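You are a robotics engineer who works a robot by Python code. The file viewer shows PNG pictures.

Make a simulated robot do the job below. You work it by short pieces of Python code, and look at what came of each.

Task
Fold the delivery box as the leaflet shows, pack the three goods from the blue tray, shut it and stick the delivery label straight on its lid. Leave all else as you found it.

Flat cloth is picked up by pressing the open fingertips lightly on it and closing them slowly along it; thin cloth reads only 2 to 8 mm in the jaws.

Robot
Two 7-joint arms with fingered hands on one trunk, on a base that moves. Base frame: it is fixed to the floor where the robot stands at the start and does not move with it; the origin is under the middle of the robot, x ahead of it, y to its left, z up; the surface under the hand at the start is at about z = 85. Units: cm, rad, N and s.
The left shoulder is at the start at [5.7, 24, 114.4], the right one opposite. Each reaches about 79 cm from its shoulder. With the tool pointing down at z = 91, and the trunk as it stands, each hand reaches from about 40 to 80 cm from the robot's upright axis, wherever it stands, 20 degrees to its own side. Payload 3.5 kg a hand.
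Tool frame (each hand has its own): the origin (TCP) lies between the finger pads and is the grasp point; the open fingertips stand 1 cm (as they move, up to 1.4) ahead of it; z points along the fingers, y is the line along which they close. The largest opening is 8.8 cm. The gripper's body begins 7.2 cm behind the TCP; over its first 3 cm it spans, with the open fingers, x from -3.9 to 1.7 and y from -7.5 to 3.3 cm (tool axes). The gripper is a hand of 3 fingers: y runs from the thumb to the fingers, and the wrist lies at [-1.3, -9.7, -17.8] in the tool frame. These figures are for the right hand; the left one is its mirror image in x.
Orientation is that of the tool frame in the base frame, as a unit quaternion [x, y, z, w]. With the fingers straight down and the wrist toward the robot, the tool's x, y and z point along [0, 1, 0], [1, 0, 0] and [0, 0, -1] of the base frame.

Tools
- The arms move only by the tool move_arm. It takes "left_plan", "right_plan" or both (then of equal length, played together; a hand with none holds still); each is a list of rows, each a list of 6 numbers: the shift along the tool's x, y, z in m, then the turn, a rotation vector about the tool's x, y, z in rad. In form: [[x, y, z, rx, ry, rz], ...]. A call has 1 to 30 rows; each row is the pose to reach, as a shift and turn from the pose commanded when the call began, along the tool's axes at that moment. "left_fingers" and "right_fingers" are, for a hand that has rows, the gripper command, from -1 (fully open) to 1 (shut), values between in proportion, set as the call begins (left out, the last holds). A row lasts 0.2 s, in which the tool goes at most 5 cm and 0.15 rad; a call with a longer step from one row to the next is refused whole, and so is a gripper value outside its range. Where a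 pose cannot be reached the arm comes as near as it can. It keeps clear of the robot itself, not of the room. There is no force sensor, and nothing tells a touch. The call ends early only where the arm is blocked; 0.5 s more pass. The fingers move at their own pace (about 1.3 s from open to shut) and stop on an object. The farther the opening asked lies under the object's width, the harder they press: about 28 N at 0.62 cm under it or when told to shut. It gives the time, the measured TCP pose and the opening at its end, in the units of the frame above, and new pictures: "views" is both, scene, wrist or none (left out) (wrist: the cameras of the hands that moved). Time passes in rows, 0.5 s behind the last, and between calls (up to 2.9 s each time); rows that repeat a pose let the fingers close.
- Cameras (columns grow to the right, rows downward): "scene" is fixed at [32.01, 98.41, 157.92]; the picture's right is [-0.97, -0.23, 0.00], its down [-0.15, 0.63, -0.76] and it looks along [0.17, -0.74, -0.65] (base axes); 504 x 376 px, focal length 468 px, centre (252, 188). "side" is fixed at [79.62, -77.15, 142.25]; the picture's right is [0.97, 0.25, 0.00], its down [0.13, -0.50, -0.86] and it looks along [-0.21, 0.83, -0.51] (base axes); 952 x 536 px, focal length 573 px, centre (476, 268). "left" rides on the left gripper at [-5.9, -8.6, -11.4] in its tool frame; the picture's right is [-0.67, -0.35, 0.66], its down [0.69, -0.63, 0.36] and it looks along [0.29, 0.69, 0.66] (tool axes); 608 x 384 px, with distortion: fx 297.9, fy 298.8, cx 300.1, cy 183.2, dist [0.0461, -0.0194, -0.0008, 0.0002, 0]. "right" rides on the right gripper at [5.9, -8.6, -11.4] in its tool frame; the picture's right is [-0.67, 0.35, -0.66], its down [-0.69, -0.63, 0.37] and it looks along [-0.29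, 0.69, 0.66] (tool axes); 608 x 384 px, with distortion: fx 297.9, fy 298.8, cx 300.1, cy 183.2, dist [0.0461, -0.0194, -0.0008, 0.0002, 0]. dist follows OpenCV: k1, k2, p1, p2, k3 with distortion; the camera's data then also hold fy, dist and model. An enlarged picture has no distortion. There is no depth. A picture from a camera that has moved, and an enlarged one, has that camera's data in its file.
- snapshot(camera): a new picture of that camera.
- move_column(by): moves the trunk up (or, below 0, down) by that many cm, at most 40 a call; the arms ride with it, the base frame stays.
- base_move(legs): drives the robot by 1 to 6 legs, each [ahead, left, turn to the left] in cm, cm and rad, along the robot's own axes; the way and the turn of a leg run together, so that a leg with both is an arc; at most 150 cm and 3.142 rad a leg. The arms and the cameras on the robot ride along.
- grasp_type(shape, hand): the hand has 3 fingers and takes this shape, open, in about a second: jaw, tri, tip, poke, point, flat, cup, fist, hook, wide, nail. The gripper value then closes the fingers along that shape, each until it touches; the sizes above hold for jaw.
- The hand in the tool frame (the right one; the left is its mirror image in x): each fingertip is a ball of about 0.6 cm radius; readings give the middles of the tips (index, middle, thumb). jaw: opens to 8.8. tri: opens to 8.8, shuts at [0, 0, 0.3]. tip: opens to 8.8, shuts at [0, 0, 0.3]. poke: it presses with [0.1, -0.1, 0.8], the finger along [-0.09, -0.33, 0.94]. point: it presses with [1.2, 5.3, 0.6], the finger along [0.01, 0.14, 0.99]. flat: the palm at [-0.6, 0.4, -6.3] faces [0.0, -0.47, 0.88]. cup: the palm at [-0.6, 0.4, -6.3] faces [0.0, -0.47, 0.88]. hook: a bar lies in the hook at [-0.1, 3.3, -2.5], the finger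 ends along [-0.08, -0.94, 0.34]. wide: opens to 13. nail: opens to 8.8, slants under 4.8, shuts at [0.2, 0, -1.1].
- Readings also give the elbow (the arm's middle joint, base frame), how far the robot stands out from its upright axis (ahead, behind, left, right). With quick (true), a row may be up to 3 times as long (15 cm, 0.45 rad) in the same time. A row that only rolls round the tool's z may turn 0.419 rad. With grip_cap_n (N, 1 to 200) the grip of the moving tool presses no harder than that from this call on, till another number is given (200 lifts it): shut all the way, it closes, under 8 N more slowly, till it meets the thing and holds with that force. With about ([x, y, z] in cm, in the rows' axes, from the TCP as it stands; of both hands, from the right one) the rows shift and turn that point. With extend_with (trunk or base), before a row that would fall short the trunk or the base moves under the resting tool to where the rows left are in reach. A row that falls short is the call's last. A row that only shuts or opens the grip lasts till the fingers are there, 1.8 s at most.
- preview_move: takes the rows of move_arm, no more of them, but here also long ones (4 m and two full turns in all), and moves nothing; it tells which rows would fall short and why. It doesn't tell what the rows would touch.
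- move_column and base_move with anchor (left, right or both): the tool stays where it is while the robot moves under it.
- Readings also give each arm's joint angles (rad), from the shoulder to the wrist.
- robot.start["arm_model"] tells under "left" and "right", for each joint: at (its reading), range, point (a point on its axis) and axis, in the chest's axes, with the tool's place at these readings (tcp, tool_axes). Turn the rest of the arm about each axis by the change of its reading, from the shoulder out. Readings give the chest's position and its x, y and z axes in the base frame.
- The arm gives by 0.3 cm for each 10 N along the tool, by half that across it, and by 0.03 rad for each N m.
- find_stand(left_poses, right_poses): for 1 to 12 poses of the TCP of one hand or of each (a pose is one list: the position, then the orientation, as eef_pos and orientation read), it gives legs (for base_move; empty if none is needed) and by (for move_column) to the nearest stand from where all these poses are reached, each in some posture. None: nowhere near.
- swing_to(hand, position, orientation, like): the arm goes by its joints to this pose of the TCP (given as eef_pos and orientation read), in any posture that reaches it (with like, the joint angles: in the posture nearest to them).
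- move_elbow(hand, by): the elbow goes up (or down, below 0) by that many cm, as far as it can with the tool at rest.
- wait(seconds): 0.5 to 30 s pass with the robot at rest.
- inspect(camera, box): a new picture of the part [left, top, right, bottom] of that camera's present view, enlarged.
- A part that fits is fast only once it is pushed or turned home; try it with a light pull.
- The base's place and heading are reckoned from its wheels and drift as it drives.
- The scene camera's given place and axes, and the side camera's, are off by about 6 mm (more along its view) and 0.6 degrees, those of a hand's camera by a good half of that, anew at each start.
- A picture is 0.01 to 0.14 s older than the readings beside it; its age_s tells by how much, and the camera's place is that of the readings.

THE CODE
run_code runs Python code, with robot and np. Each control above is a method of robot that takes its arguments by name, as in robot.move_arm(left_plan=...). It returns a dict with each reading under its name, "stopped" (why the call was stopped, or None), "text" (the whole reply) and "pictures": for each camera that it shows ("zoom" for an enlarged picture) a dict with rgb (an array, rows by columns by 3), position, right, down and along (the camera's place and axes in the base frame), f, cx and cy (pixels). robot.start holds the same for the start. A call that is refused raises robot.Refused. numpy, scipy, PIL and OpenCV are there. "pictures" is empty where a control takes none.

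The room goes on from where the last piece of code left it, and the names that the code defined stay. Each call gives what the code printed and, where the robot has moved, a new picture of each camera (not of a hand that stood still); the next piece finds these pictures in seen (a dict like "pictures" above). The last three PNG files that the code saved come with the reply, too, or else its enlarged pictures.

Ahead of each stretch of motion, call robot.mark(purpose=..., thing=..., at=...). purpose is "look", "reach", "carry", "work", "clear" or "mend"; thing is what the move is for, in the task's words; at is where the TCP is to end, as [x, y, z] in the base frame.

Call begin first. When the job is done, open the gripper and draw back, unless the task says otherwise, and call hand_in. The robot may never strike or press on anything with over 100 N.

Request:
begin()

```text
The code runs in /workdir/runs/start0.
t: 0.0
left_eef_pos: [42.83, 36.29, 101.7]
left_orientation: [0.707, 0.707, -0.001, 0.0]
left_width: 8.78
left_shape: jaw
left_fingertips: [[-0.47, 4.94, 0.22], [0.85, 4.94, 0.26], [-0.01, -4.92, 0.13]]
left_joint angles: [0.232, 1.443, 0.194, 2.241, 1.707, -1.648, 1.215]
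left_elbow: [10.71, 53.7, 111.35]
right_eef_pos: [40.45, -2.11, 107.29]
right_orientation: [0.707, 0.707, -0.001, 0.0]
right_width: 8.75
right_shape: jaw
right_fingertips: [[0.46, 4.94, 0.2], [-0.79, 4.97, 0.28], [-0.04, -4.97, 0.09]]
right_joint angles: [2.026, 0.833, -1.363, 2.21, -2.421, 1.892, -1.911]
right_elbow: [33.58, -31.9, 128.78]
trunk travel left (down, up): [-22.5, 23.0]
robot x, y, heading: [0.14, -0.15, 0.001]
stands out: [49.2, 23.0, 60.9, 37.6]
chest position: [1.61, 0.16, 114.73]
chest axes: [[0.9898, -0.0002, -0.1423], [0.0, 1.0, -0.0013], [0.1423, 0.0013, 0.9898]]
at 0 s; pictures: scene, right, left, side
```

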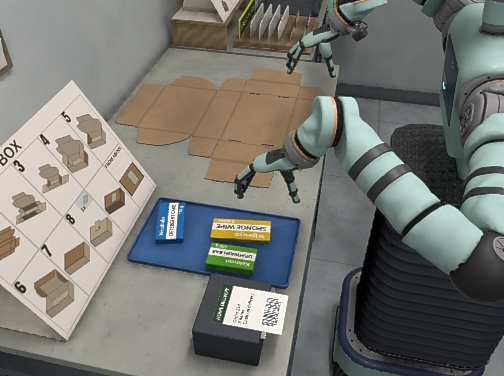

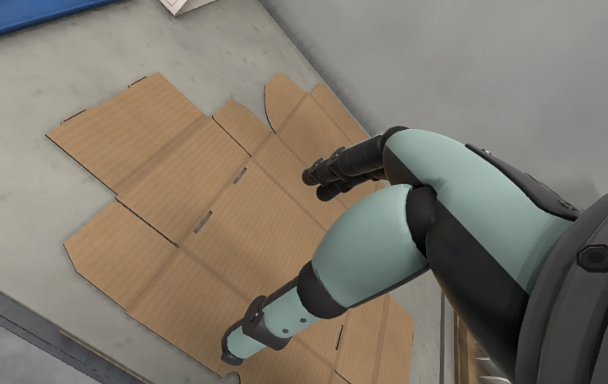

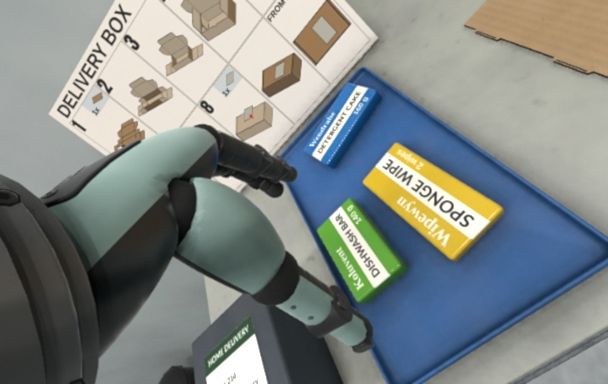

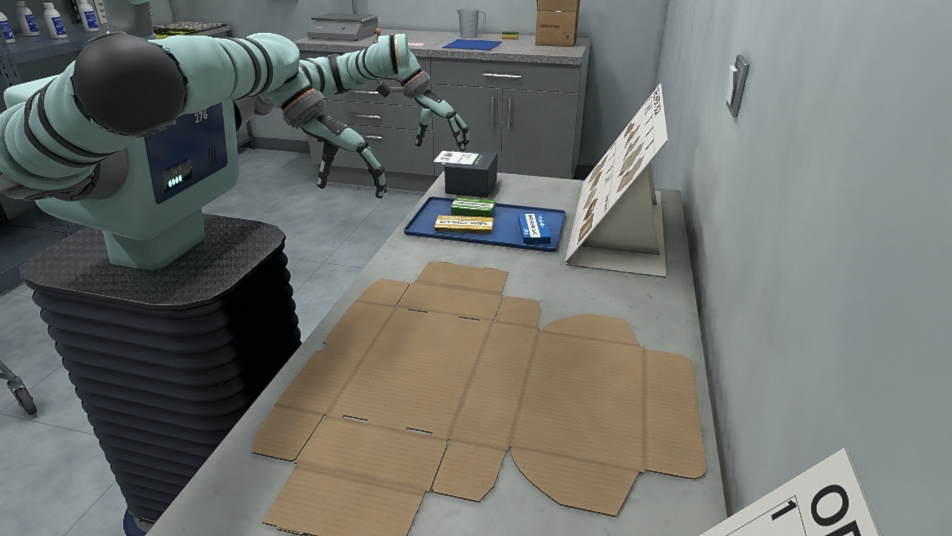

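```python
from PIL import Image
import json
print(robot.start.keys())
print(robot.start["arm_model"])
for k,v in robot.start["pictures"].items():
    print(k, {kk:vv for kk,vv in v.items() if kk!='rgb'})
def save(p,name,scale=1):
    im=Image.fromarray(p['rgb'] if isinstance(p,dict) else p)
    if scale!=1: im=im.resize((int(im.width*scale),int(im.height*scale)),Image.LANCZOS)
    im.save(name)
r=robot.inspect(camera="scene",box=[0,70,170,350]); save(r['pictures']['zoom'],'a.png')
r=robot.inspect(camera="left",box=[40,0,400,200]); save(r['pictures']['zoom'],'b.png')
print(r['pictures']['zoom']['rgb'].shape)
```

```text
dict_keys(['stopped', 'text', 't', 'left_eef_pos', 'left_orientation', 'left_width', 'left_shape', 'left_fingertips', 'left_joint angles', 'left_elbow', 'right_eef_pos', 'right_orientation', 'right_width', 'right_shape', 'right_fingertips', 'right_joint angles', 'right_elbow', 'trunk travel left (down, up)', 'robot x, y, heading', 'stands out', 'chest position', 'chest axes', 'pictures', 'arm_model'])
{'left': {'at': [0.2323, 1.44356, 0.19338, 2.24048, 1.70746, -1.64759, 1.21405], 'range': [[-1.15192, 2.96706], [-0.40143, 2.56563], [-2.56563, 2.56563], [0.03491, 2.51327], [-2.86234, 2.86234], [-2.86234, 2.86234], [-3.00197, 3.00197]], 'point': [[3.68, 17.15, 0.11], [4.14, 23.88, 0.17], [5.0, 32.81, -0.87], [9.66, 53.53, -2.12], [17.52, 49.79, 1.9], [30.29, 37.22, 9.44], [34.2, 37.23, 5.57]], 'axis': [[0.0009, -0.955, -0.2967], [0.9726, -0.0682, 0.2224], [-0.0955, -0.9888, 0.1148], [0.395, -0.1435, -0.9074], [-0.657, 0.6462, -0.3882], [-0.9261, -0.3028, -0.2252], [-0.7106, -0.0017, 0.7036]], 'slides': [False, False, False, False, False, False, False], 'tcp': [42.44, 35.99, -6.76], 'tool_axes': [[-0.0008, 1.0, 0.0016], [0.9896, 0.0006, 0.1441], [0.1441, 0.0017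, -0.9896]]}, 'right': {'at': [2.02598, 0.83305, -1.36275, 2.20976, -2.42164, 1.89124, -1.91131], 'range': [[-1.15192, 2.96706], [-0.40143, 2.56563], [-2.56563, 2.56563], [0.03491, 2.51327], [-2.86234, 2.86234], [-2.86234, 2.86234], [-3.00197, 3.00197]], 'point': [[3.69, -17.45, 0.07], [5.47, -23.34, 2.8], [12.45, -26.72, 7.44], [29.76, -31.94, 18.66], [30.55, -22.38, 18.31], [27.14, -3.62, 14.53], [31.05, -3.61, 10.66]], 'axis': [[-0.0006, -0.9557, 0.2943], [0.4418, -0.2643, -0.8573], [0.7723, -0.3741, 0.5134], [-0.5266, 0.0749, 0.8468], [-0.1755, 0.9651, -0.1945], [-0.2199, 0.2907, -0.9312], [0.71, 0.0017, -0.7042]], 'slides': [False, False, False, False, False, False, False], 'tcp': [39.28, -2.32, -1.68], 'tool_axes': [[-0.0007, 1.0, 0.0017], [0.9897, 0.0005, 0.1432], [0.1432, 0.0018, -0.9897]]}}
scene {'position': array([ 32.01,  98.41, 157.92]), 'right': array([-0.9733, -0.2295,  0.    ]), 'down': array([-0.1489,  0.6315, -0.7609]), 'along': array([ 0.1747, -0.7406, -0.6488]), 'f': 467.5, 'cx': 252.0, 'cy': 188.0, 'age_s': 0.08}
right {'position': array([ 31.99,   3.87, 118.65]), 'right': array([ 0.3496, -0.6695,  0.6554]), 'down': array([-0.6298, -0.6858, -0.3646]), 'along': array([ 0.6936, -0.2853, -0.6615]), 'f': 297.9, 'cx': 300.1, 'cy': 183.2, 'fy': 298.8, 'dist': array([ 0.0461, -0.0194, -0.0008,  0.0002,  0.    ]), 'model': 'radial', 'age_s': 0.039}
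left {'position': array([ 34.27,  30.53, 113.16]), 'right': array([-0.3483, -0.6708, -0.6549]), 'down': array([-0.6298,  0.6849, -0.3666]), 'along': array([ 0.6943,  0.2847, -0.6609]), 'f': 297.9, 'cx': 300.1, 'cy': 183.2, 'fy': 298.8, 'dist': array([ 0.0461, -0.0194, -0.0008,  0.0002,  0.    ]), 'model': 'radial', 'age_s': 0.045}
side {'position': array([ 79.62, -77.15, 142.25]), 'right': array([0.9694, 0.2455, 0.    ]), 'down': array([ 0.1259, -0.4973, -0.8584]), 'along': array([-0.2107,  0.8321, -0.513 ]), 'f': 572.6, 'cx': 476.0, 'cy': 268.0, 'age_s': 0.055}
(384, 608, 3)
at 0 s; pictures: a.png, b.png
```

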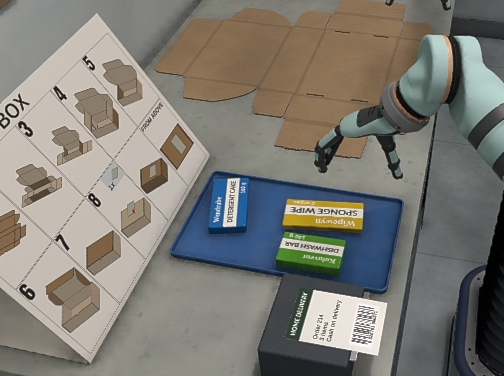

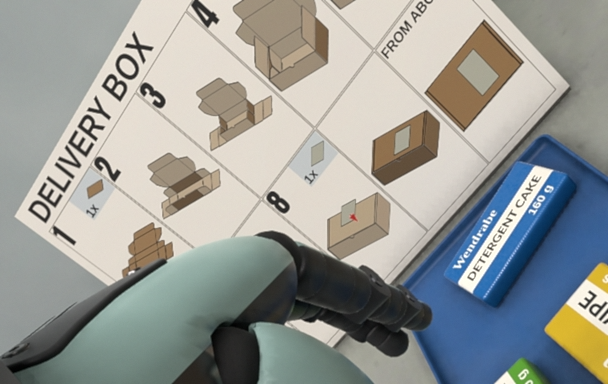

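```python
def zoom(cam,box):
    r=robot.inspect(camera=cam,box=box); return r['pictures']['zoom']
def mosaic(ims,cols,name):
    ims=[i['rgb'] if isinstance(i,dict) else i for i in ims]
    h=max(i.shape[0] for i in ims); w=max(i.shape[1] for i in ims)
    rows=(len(ims)+cols-1)//cols
    M=np.zeros((h*rows,w*cols,3),np.uint8)
    for k,i in enumerate(ims):
        M[(k//cols)*h:(k//cols)*h+i.shape[0],(k%cols)*w:(k%cols)*w+i.shape[1]]=i
    Image.fromarray(M).save(name)
z=[zoom('left',b) for b in ([90,100,190,163],[120,65,220,128],[150,35,250,98],[170,0,270,63])]
mosaic(z,2,'a.png')
z=[zoom('scene',b) for b in ([0,172,80,232],[15,150,95,210],[35,125,115,185],[55,100,135,160],[15,260,95,320],[40,225,120,285])]
mosaic(z,3,'b.png')
z=[zoom('left',b) for b in ([200,85,300,148],[230,50,330,113],[270,10,370,73])]
mosaic(z,2,'c.png')
```

```text
at 0 s; pictures: a.png, b.png, c.png
```

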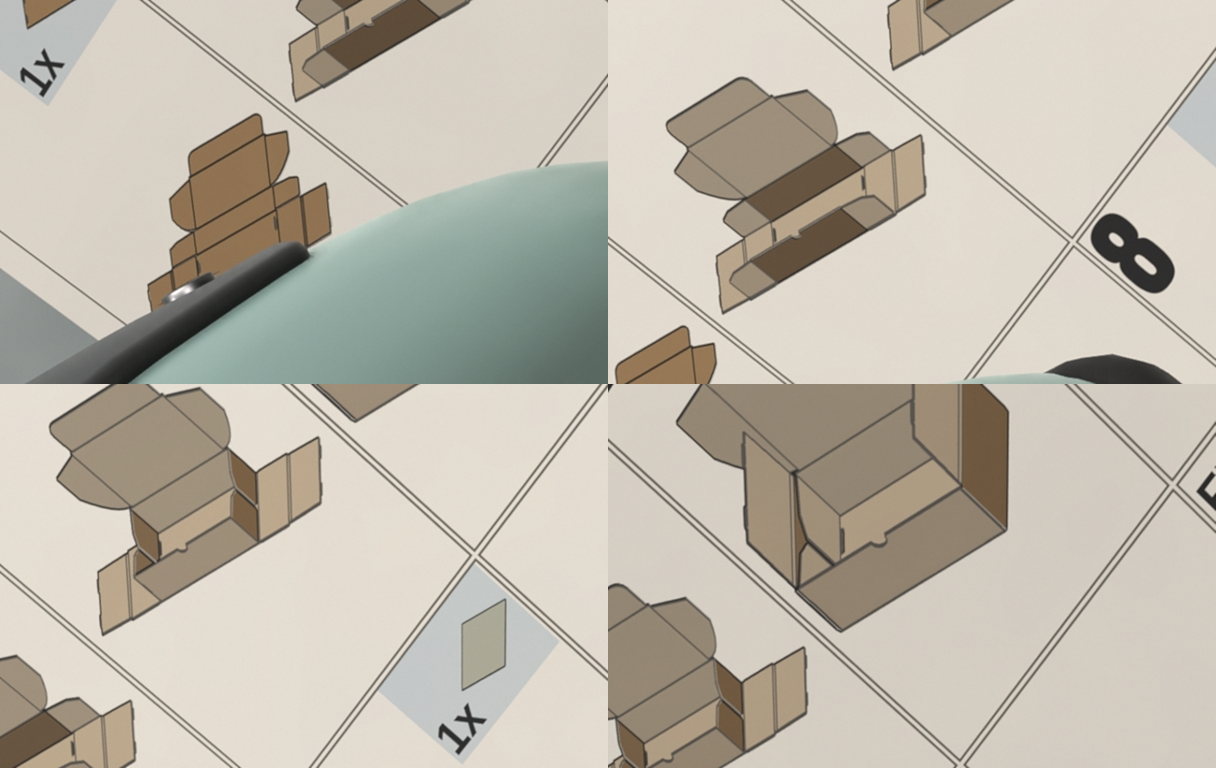

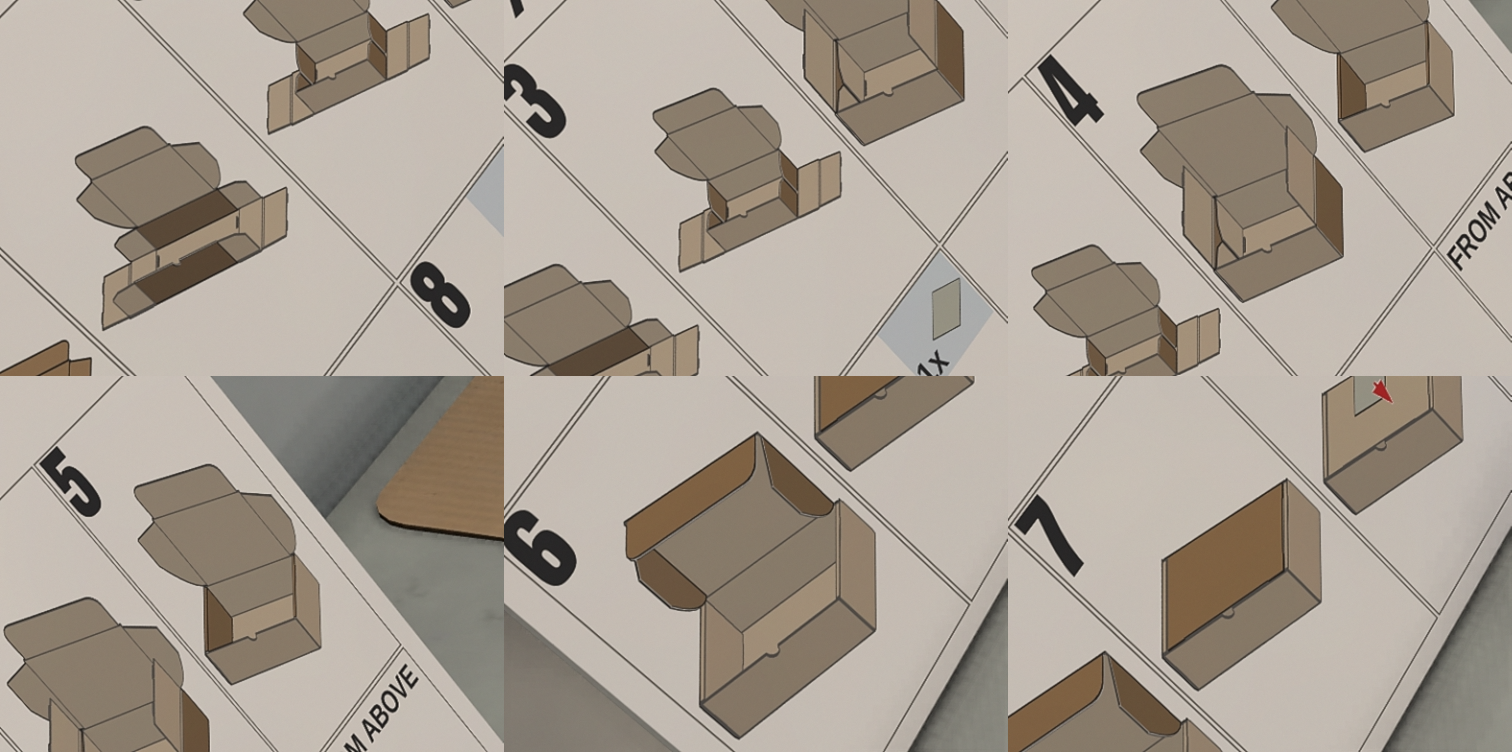

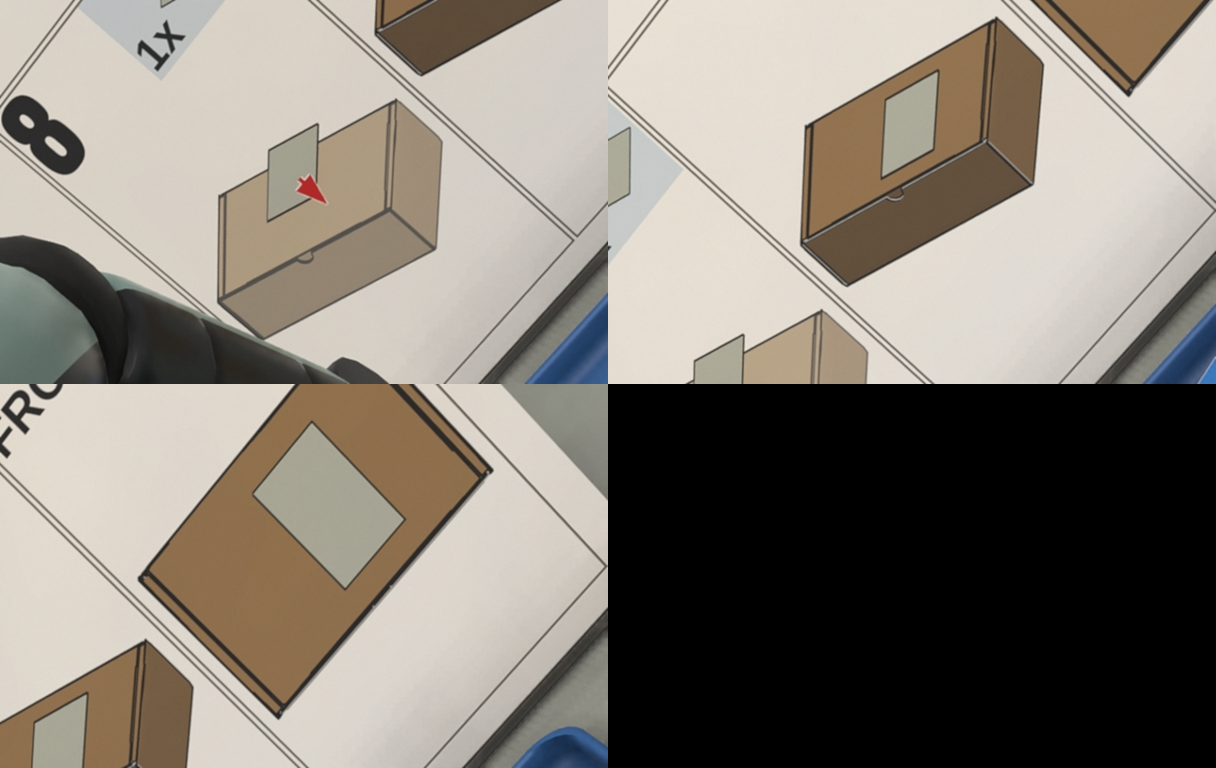

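```python
import cv2
from scipy.spatial.transform import Rotation as R
def proj(p,P):
    P=np.asarray(P,float); d=P-np.array(p['position'])
    x=d@np.array(p['right']); y=d@np.array(p['down']); z=d@np.array(p['along'])
    x=x/z; y=y/z
    if p.get('dist') is not None:
        k1,k2,p1,p2,k3=p['dist']; r2=x*x+y*y
        s=1+k1*r2+k2*r2*r2+k3*r2**3
        x,y=x*s+2*p1*x*y+p2*(r2+2*x*x), y*s+p1*(r2+2*y*y)+2*p2*x*y
    u=np.stack([p['f']*x+p['cx'],p.get('fy',p['f'])*y+p['cy']],-1)
    u[z<=0]=-1e4
    return u
def ray(p,uv):
    x=(uv[0]-p['cx'])/p['f']; y=(uv[1]-p['cy'])/p.get('fy',p['f'])
    if p.get('dist') is not None:
        q=cv2.undistortPoints(np.array([[[x,y]]],float),np.eye(3),np.array(p['dist']))[0,0]; x,y=q
    d=np.array(p['along'])+x*np.array(p['right'])+y*np.array(p['down'])
    return np.array(p['position'],float),d/np.linalg.norm(d)
def onz(p,uv,z):
    o,d=ray(p,uv); return o+d*(z-o[2])/d[2]
def tri(*obs):
    A=np.zeros((3,3));b=np.zeros(3)
    for p,uv in obs:
        o,d=ray(p,uv); M=np.eye(3)-np.outer(d,d); A+=M;b+=M@o
    X=np.linalg.solve(A,b)
    res=[np.linalg.norm(np.cross(X-ray(p,uv)[0],ray(p,uv)[1])) for p,uv in obs]
    return X,np.round(res,2)
def ortho(ps,z,xr,yr,s=15,grid=True):
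    # picture: up=+x, left=+y
    if isinstance(ps,dict): ps=[ps]
    xs=np.arange(xr[1],xr[0],-1/s); ys=np.arange(yr[1],yr[0],-1/s)
    X,Y=np.meshgrid(xs,ys,indexing='ij'); P=np.stack([X,Y,np.full_like(X,z)],-1)
    out=np.zeros(X.shape+(3,),np.uint8)
    for p in ps:
        u=proj(p,P).astype(np.float32)-0.5
        im=cv2.remap(p['rgb'],u[...,0],u[...,1],cv2.INTER_CUBIC)
        h,w=p['rgb'].shape[:2]
        m=(u[...,0]>=0)&(u[...,0]<w-1)&(u[...,1]>=0)&(u[...,1]<h-1)
        out[m]=im[m]
    if grid:
        for x in range(int(np.ceil(xr[0]/5)*5),int(xr[1])+1,5):
            r=int(round((xr[1]-x)*s)); cv2.putText(out,str(x),(2,r+4),0,0.45,(255,255,0),1)
            for y in range(int(np.ceil(yr[0]/5)*5),int(yr[1])+1,5):
                c=int(round((yr[1]-y)*s)); cv2.drawMarker(out,(c,r),(255,0,0),0,6,1)
        for y in range(int(np.ceil(yr[0]/5)*5),int(yr[1])+1,5):
            c=int(round((yr[1]-y)*s)); cv2.putText(out,str(y),(c-10,12),0,0.45,(255,255,0),1)
    return out
S0=robot.start['pictures']
zs=[zoom('side',b) for b in ([240,250,490,391],[470,270,720,411],[240,395,490,536],[470,395,720,536])]
save(ortho([S0['side']]+zs,85.2,(25,95),(-45,25),14),'a.png')
zc=[zoom('scene',b) for b in ([105,55,225,145],[215,55,335,145],[105,120,225,210],[215,120,335,210])]
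save(ortho([S0['scene']]+zc,85.2,(25,95),(-45,25),14),'b.png')
save(ortho([S0['right']],85.2,(25,95),(-45,25),14),'c.png')
```

```text
at 0 s; pictures: a.png, b.png, c.png
```

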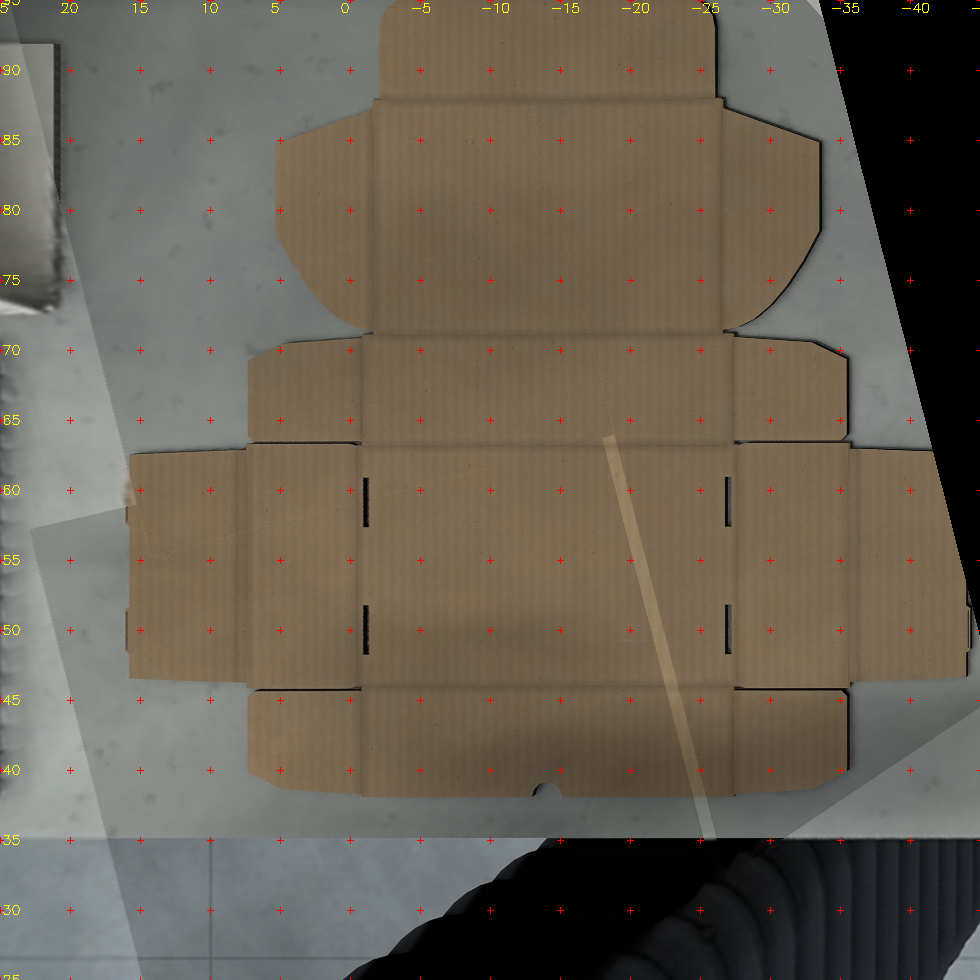

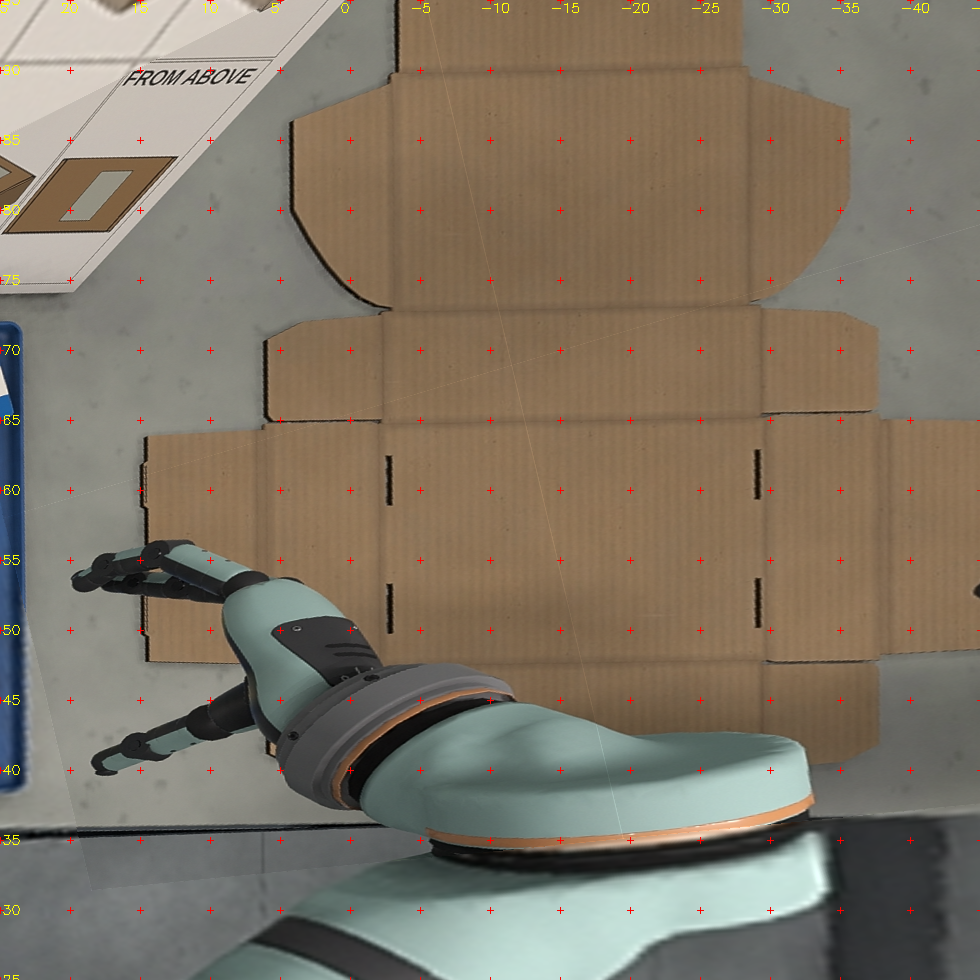

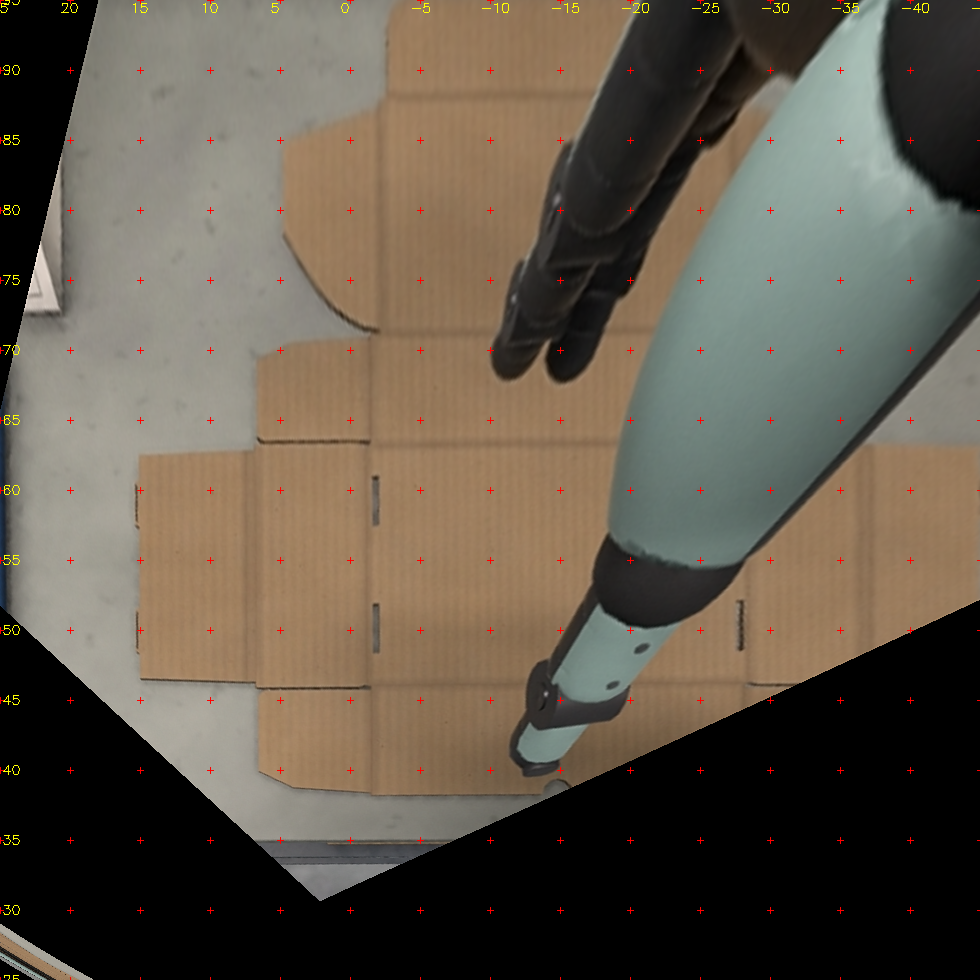

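```python
z=[zoom('right',b) for b in ([280,145,380,208],[200,310,300,373])]+[zoom('left',b) for b in ([230,140,330,203],[290,300,390,363])]
mosaic(z,2,'a.png')
z=[zoom('side',b) for b in ([300,100,480,201],[400,130,580,260],[240,400,400,490],[410,420,570,510])]
mosaic(z,2,'b.png')
z=[zoom('scene',b) for b in ([180,270,300,370],[130,190,310,290],[160,0,340,70],[225,150,310,215])]
mosaic(z,2,'c.png')
```

```text
at 0 s; pictures: a.png, b.png, c.png
```

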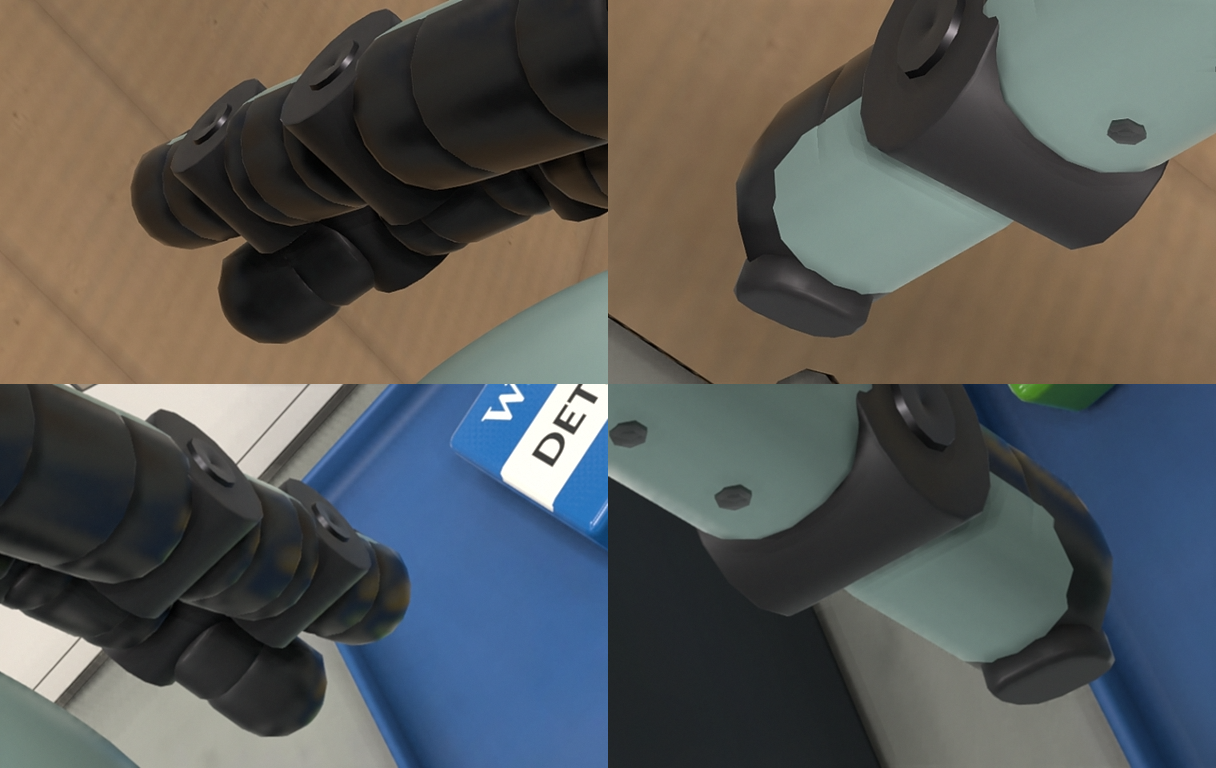

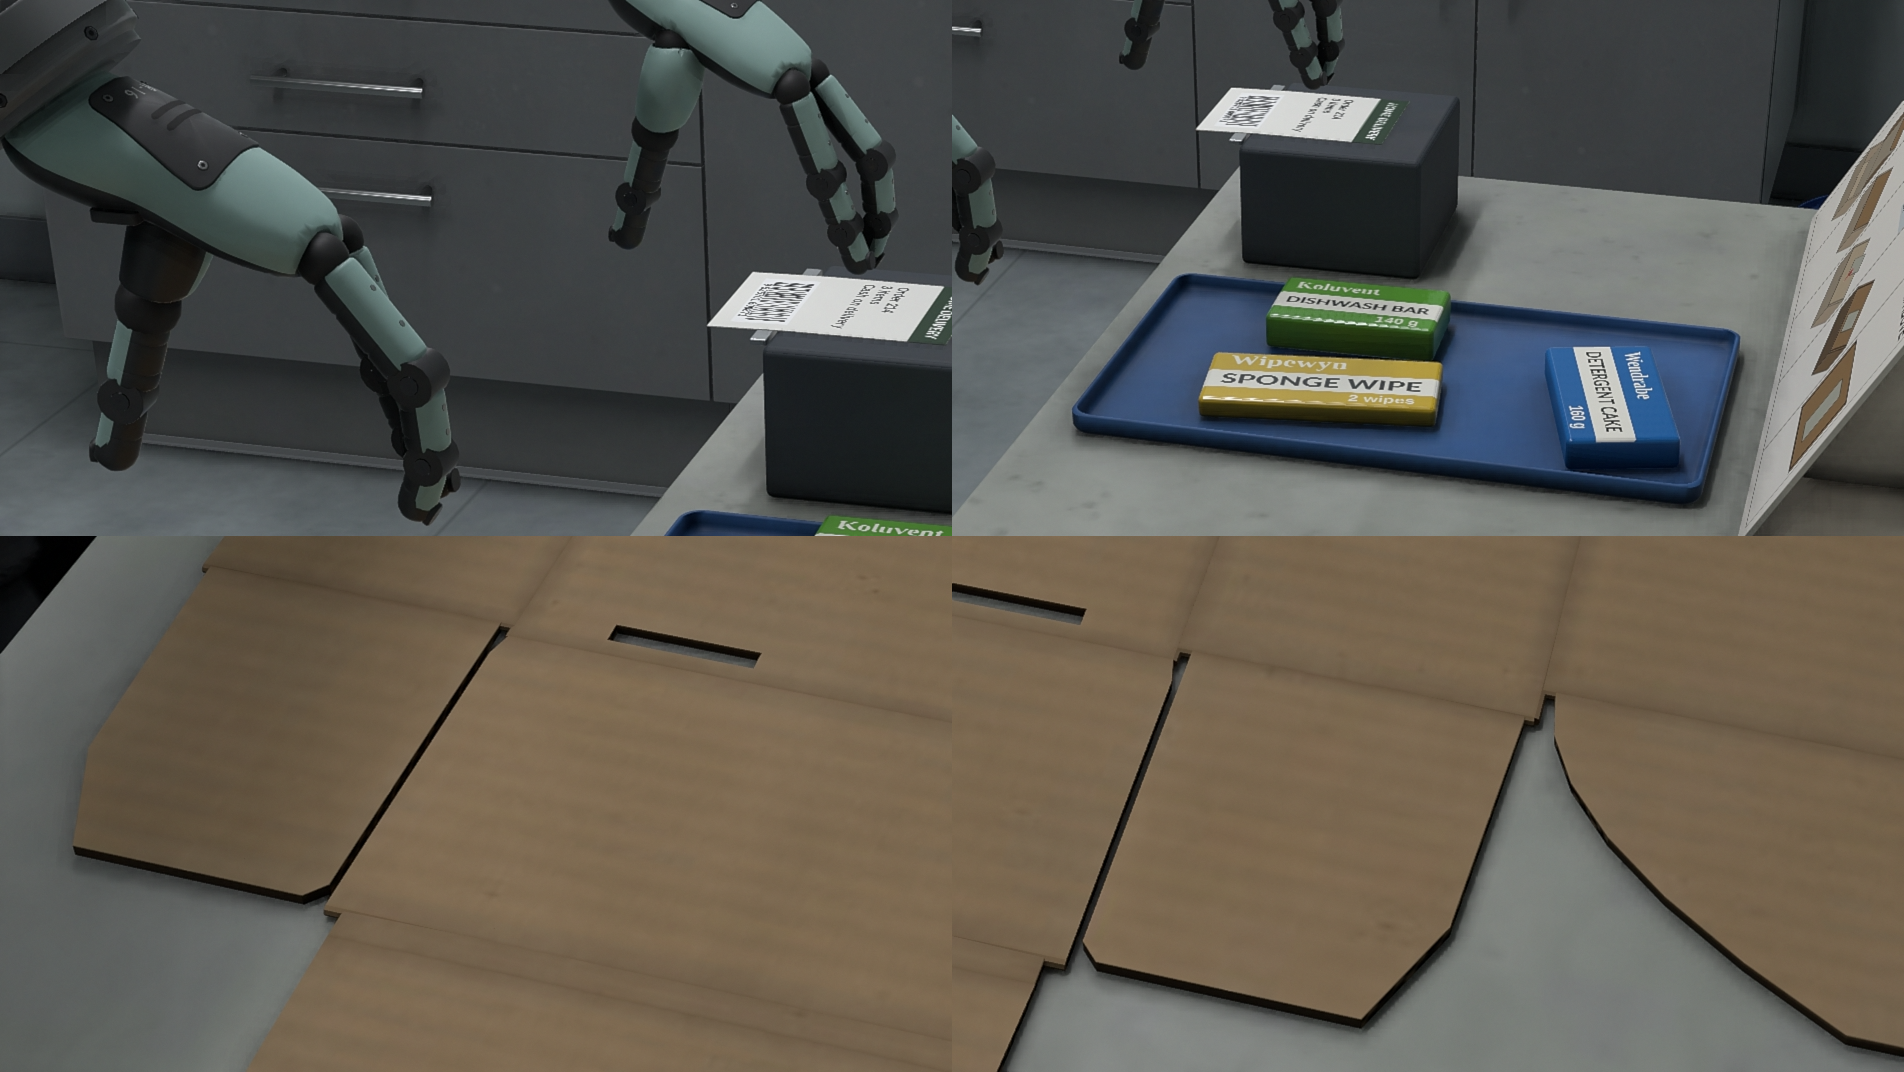

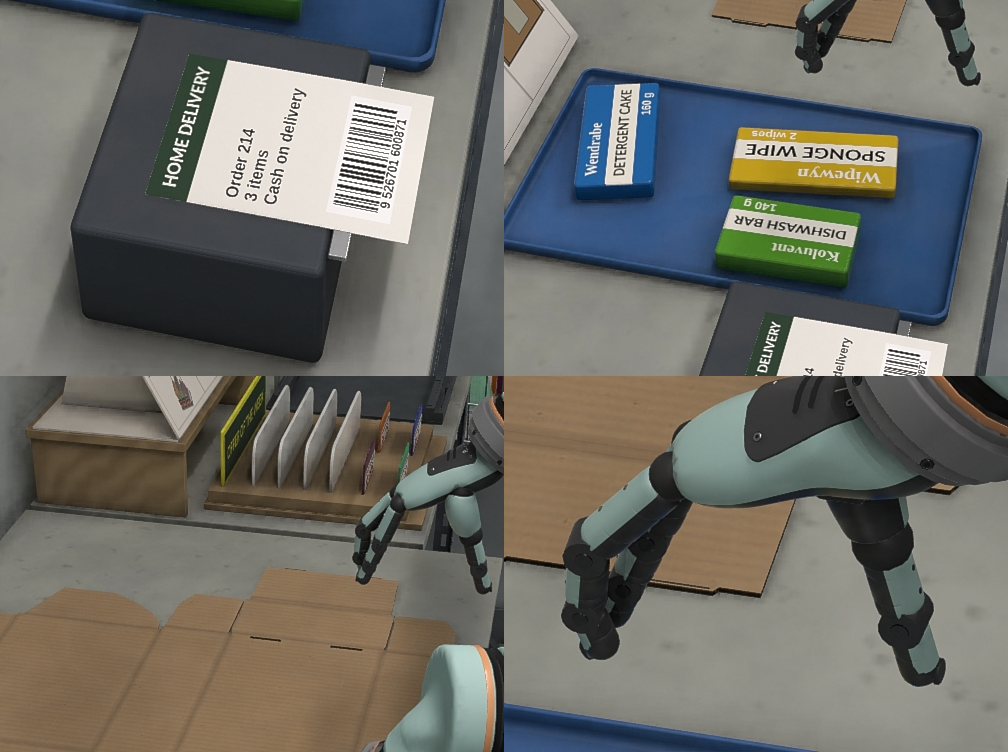

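```python
ST=dict(robot.start)
def pose(h,st=None):
    st=st or ST
    return np.array(st[h+'_eef_pos'],float),R.from_quat(st[h+'_orientation']).as_matrix()
def tips(h,st=None):
    st=st or ST
    p,M=pose(h,st); return p+np.array(st[h+'_fingertips'])@M.T
def zoomat(cam,P,half_cm,base=None):
    b=base or BASE[cam]
    u=proj(b,np.array([P]))[0]; d=(np.array(P)-b['position'])@b['along']
    h,w=b['rgb'].shape[:2]
    hw=max(half_cm*b['f']/d,w/12); hh=hw*h/w
    hw=min(hw,w/2);hh=min(hh,h/2)
    cx=min(max(u[0],hw),w-hw); cy=min(max(u[1],hh),h-hh)
    return zoom(cam,[int(round(cx-hw)),int(round(cy-hh)),int(round(cx+hw)),int(round(cy+hh))])
def drawballs(p,Ps,r=0.6,col=(255,0,0)):
    im=p['rgb'].copy()
    for P in Ps:
        u=proj(p,np.array([P]))[0]; d=(np.array(P)-p['position'])@p['along']
        if abs(u[0])<5000 and abs(u[1])<5000:
            cv2.circle(im,(int(round(u[0]-.5)),int(round(u[1]-.5))),int(round(r*p['f']/d)),col,1,cv2.LINE_AA)
    return im
BASE=dict(S0)
T=np.vstack([tips('left'),tips('right')])
ZS=[zoomat('side',pose(h)[0],5) for h in ('left','right')]
ZC=[zoomat('scene',pose(h)[0],5) for h in ('left','right')]
mosaic([drawballs(p,T) for p in ZS],1,'a.png')
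mosaic([cv2.resize(drawballs(p,T),None,fx=1.5,fy=1.5) for p in ZC],2,'b.png')
ZR=[zoom('right',b) for b in ([280,145,380,208],[200,310,300,373])]; ZL=[zoom('left',b) for b in ([230,140,330,203],[290,300,390,363])]
mosaic([drawballs(p,T) for p in ZR+ZL],2,'c.png')
print({k:v for k,v in ZS[0].items() if k!='rgb'})
print({k:v for k,v in ZR[0].items() if k!='rgb'})
```

```text
{'position': array([ 79.62, -77.15, 142.25]), 'right': array([0.9694, 0.2455, 0.    ]), 'down': array([ 0.1259, -0.4973, -0.8584]), 'along': array([-0.2107,  0.8321, -0.513 ]), 'f': 3428.6, 'cx': 694.5, 'cy': 1001.5, 'age_s': 0.055}
{'position': array([ 31.99,   3.87, 118.65]), 'right': array([ 0.3496, -0.6695,  0.6554]), 'down': array([-0.6298, -0.6858, -0.3646]), 'along': array([ 0.6936, -0.2853, -0.6615]), 'f': 1816.3, 'cx': 122.2, 'cy': 232.7, 'age_s': 0.039}
at 0 s; pictures: a.png, b.png, c.png
```

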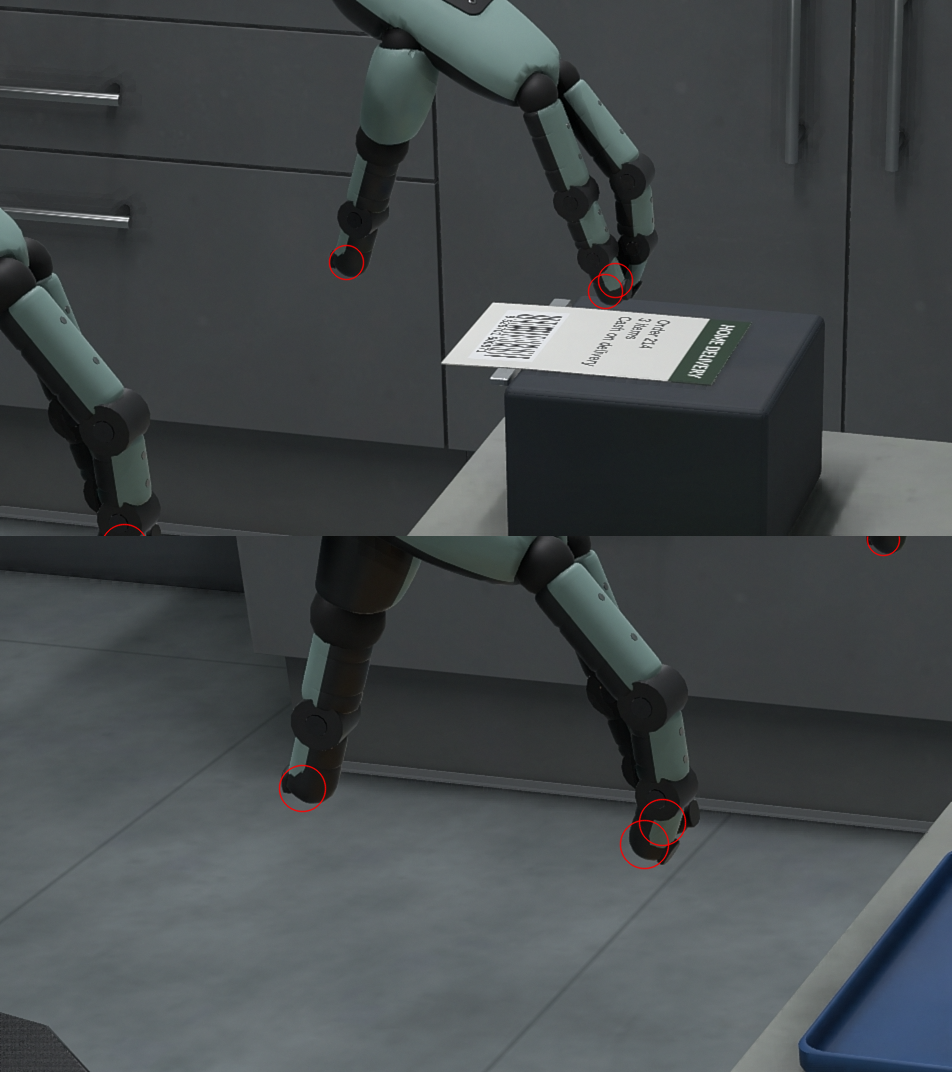

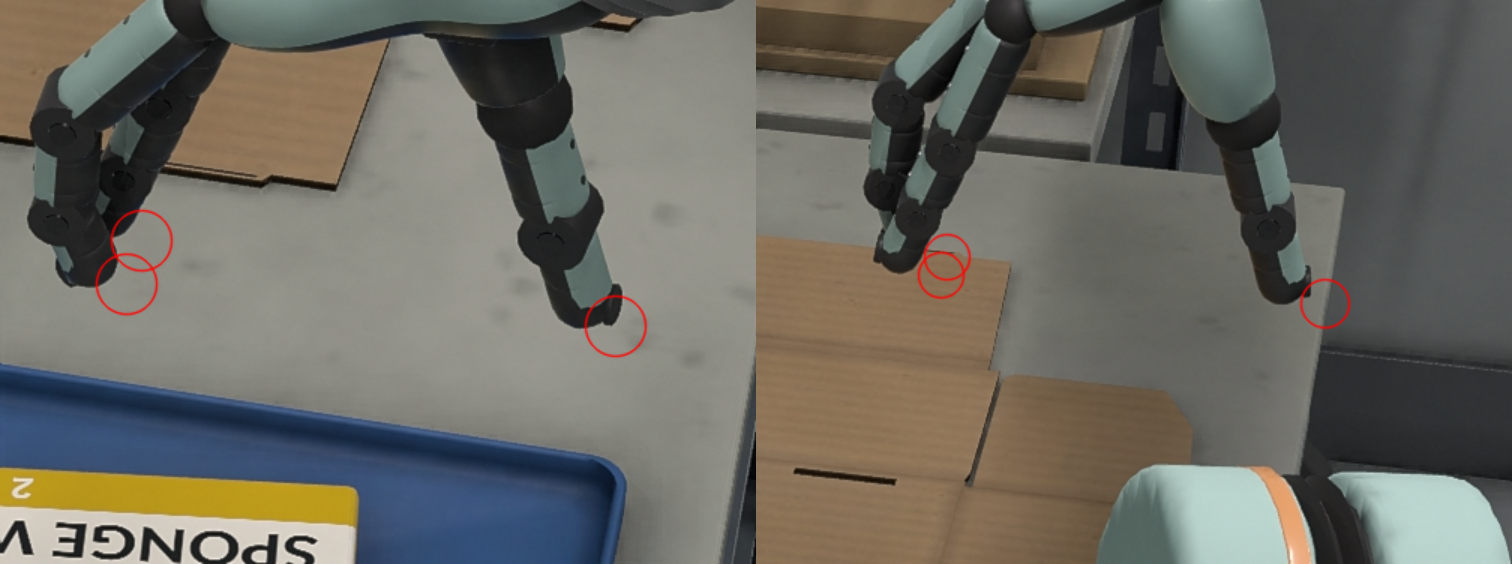

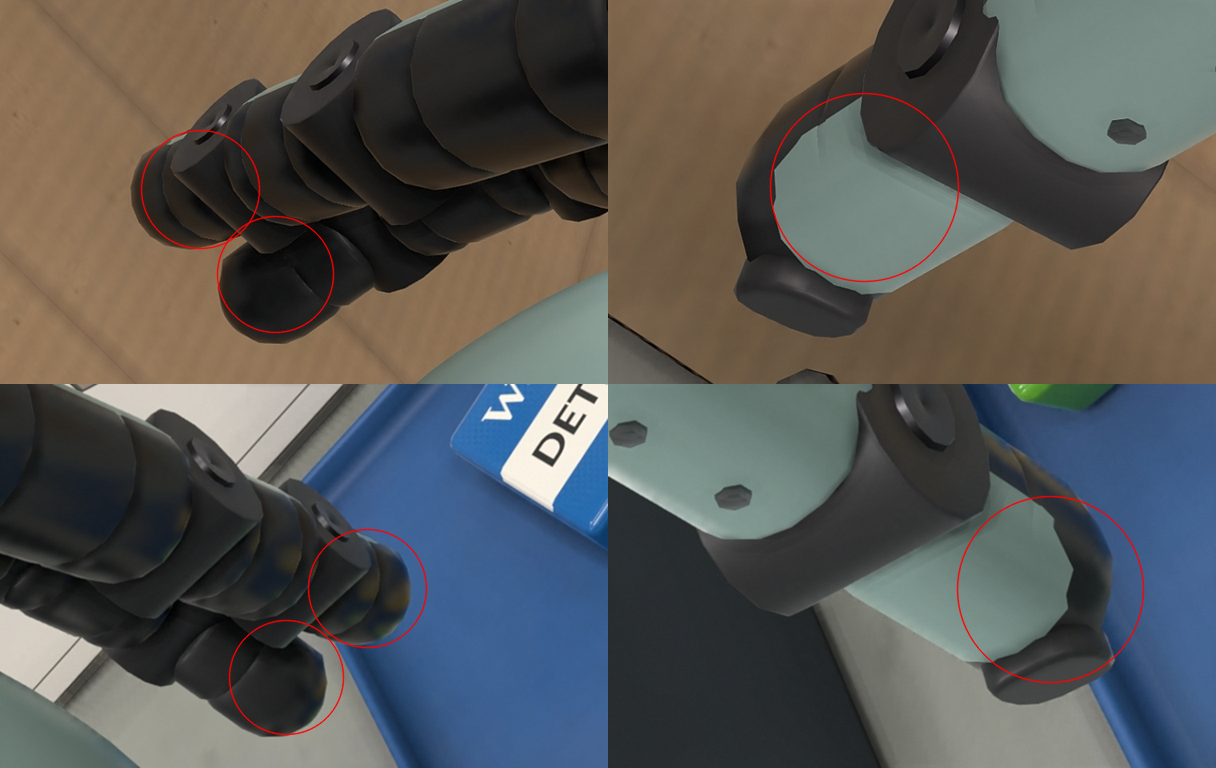

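```python
feats={'slotFL':(50,-1.4),'slotBR':(59.2,-27.2),'earFL':(40,7),'innerLF':(46.5,15.5),'wingL':(85,5),'wingR':(85,-33.7),'earBR':(69.6,-35.6),'tuckL':(88,-2)}
off={'side':(0,0),'scene':(1.4,-1.2),'right':(0,-0.3)}
CROPS={}
rows=[]
for cam in ('side','scene','right'):
    row=[]
    for k,(x,y) in feats.items():
        x+=off[cam][0];y+=off[cam][1]
        p=zoomat(cam,[x,y,85.4],3)
        im=ortho([p],85.4,(x-2.5,x+2.5),(y-2.5,y+2.5),48,grid=False)[:240,:240]
        CROPS[(cam,k)]=(p,x+2.5,y+2.5)
        im=cv2.convertScaleAbs(im,alpha=1.4)
        row.append(im)
    rows+=row
mosaic(rows,8,'a.png')
```

```text
at 0 s; pictures: a.png
```

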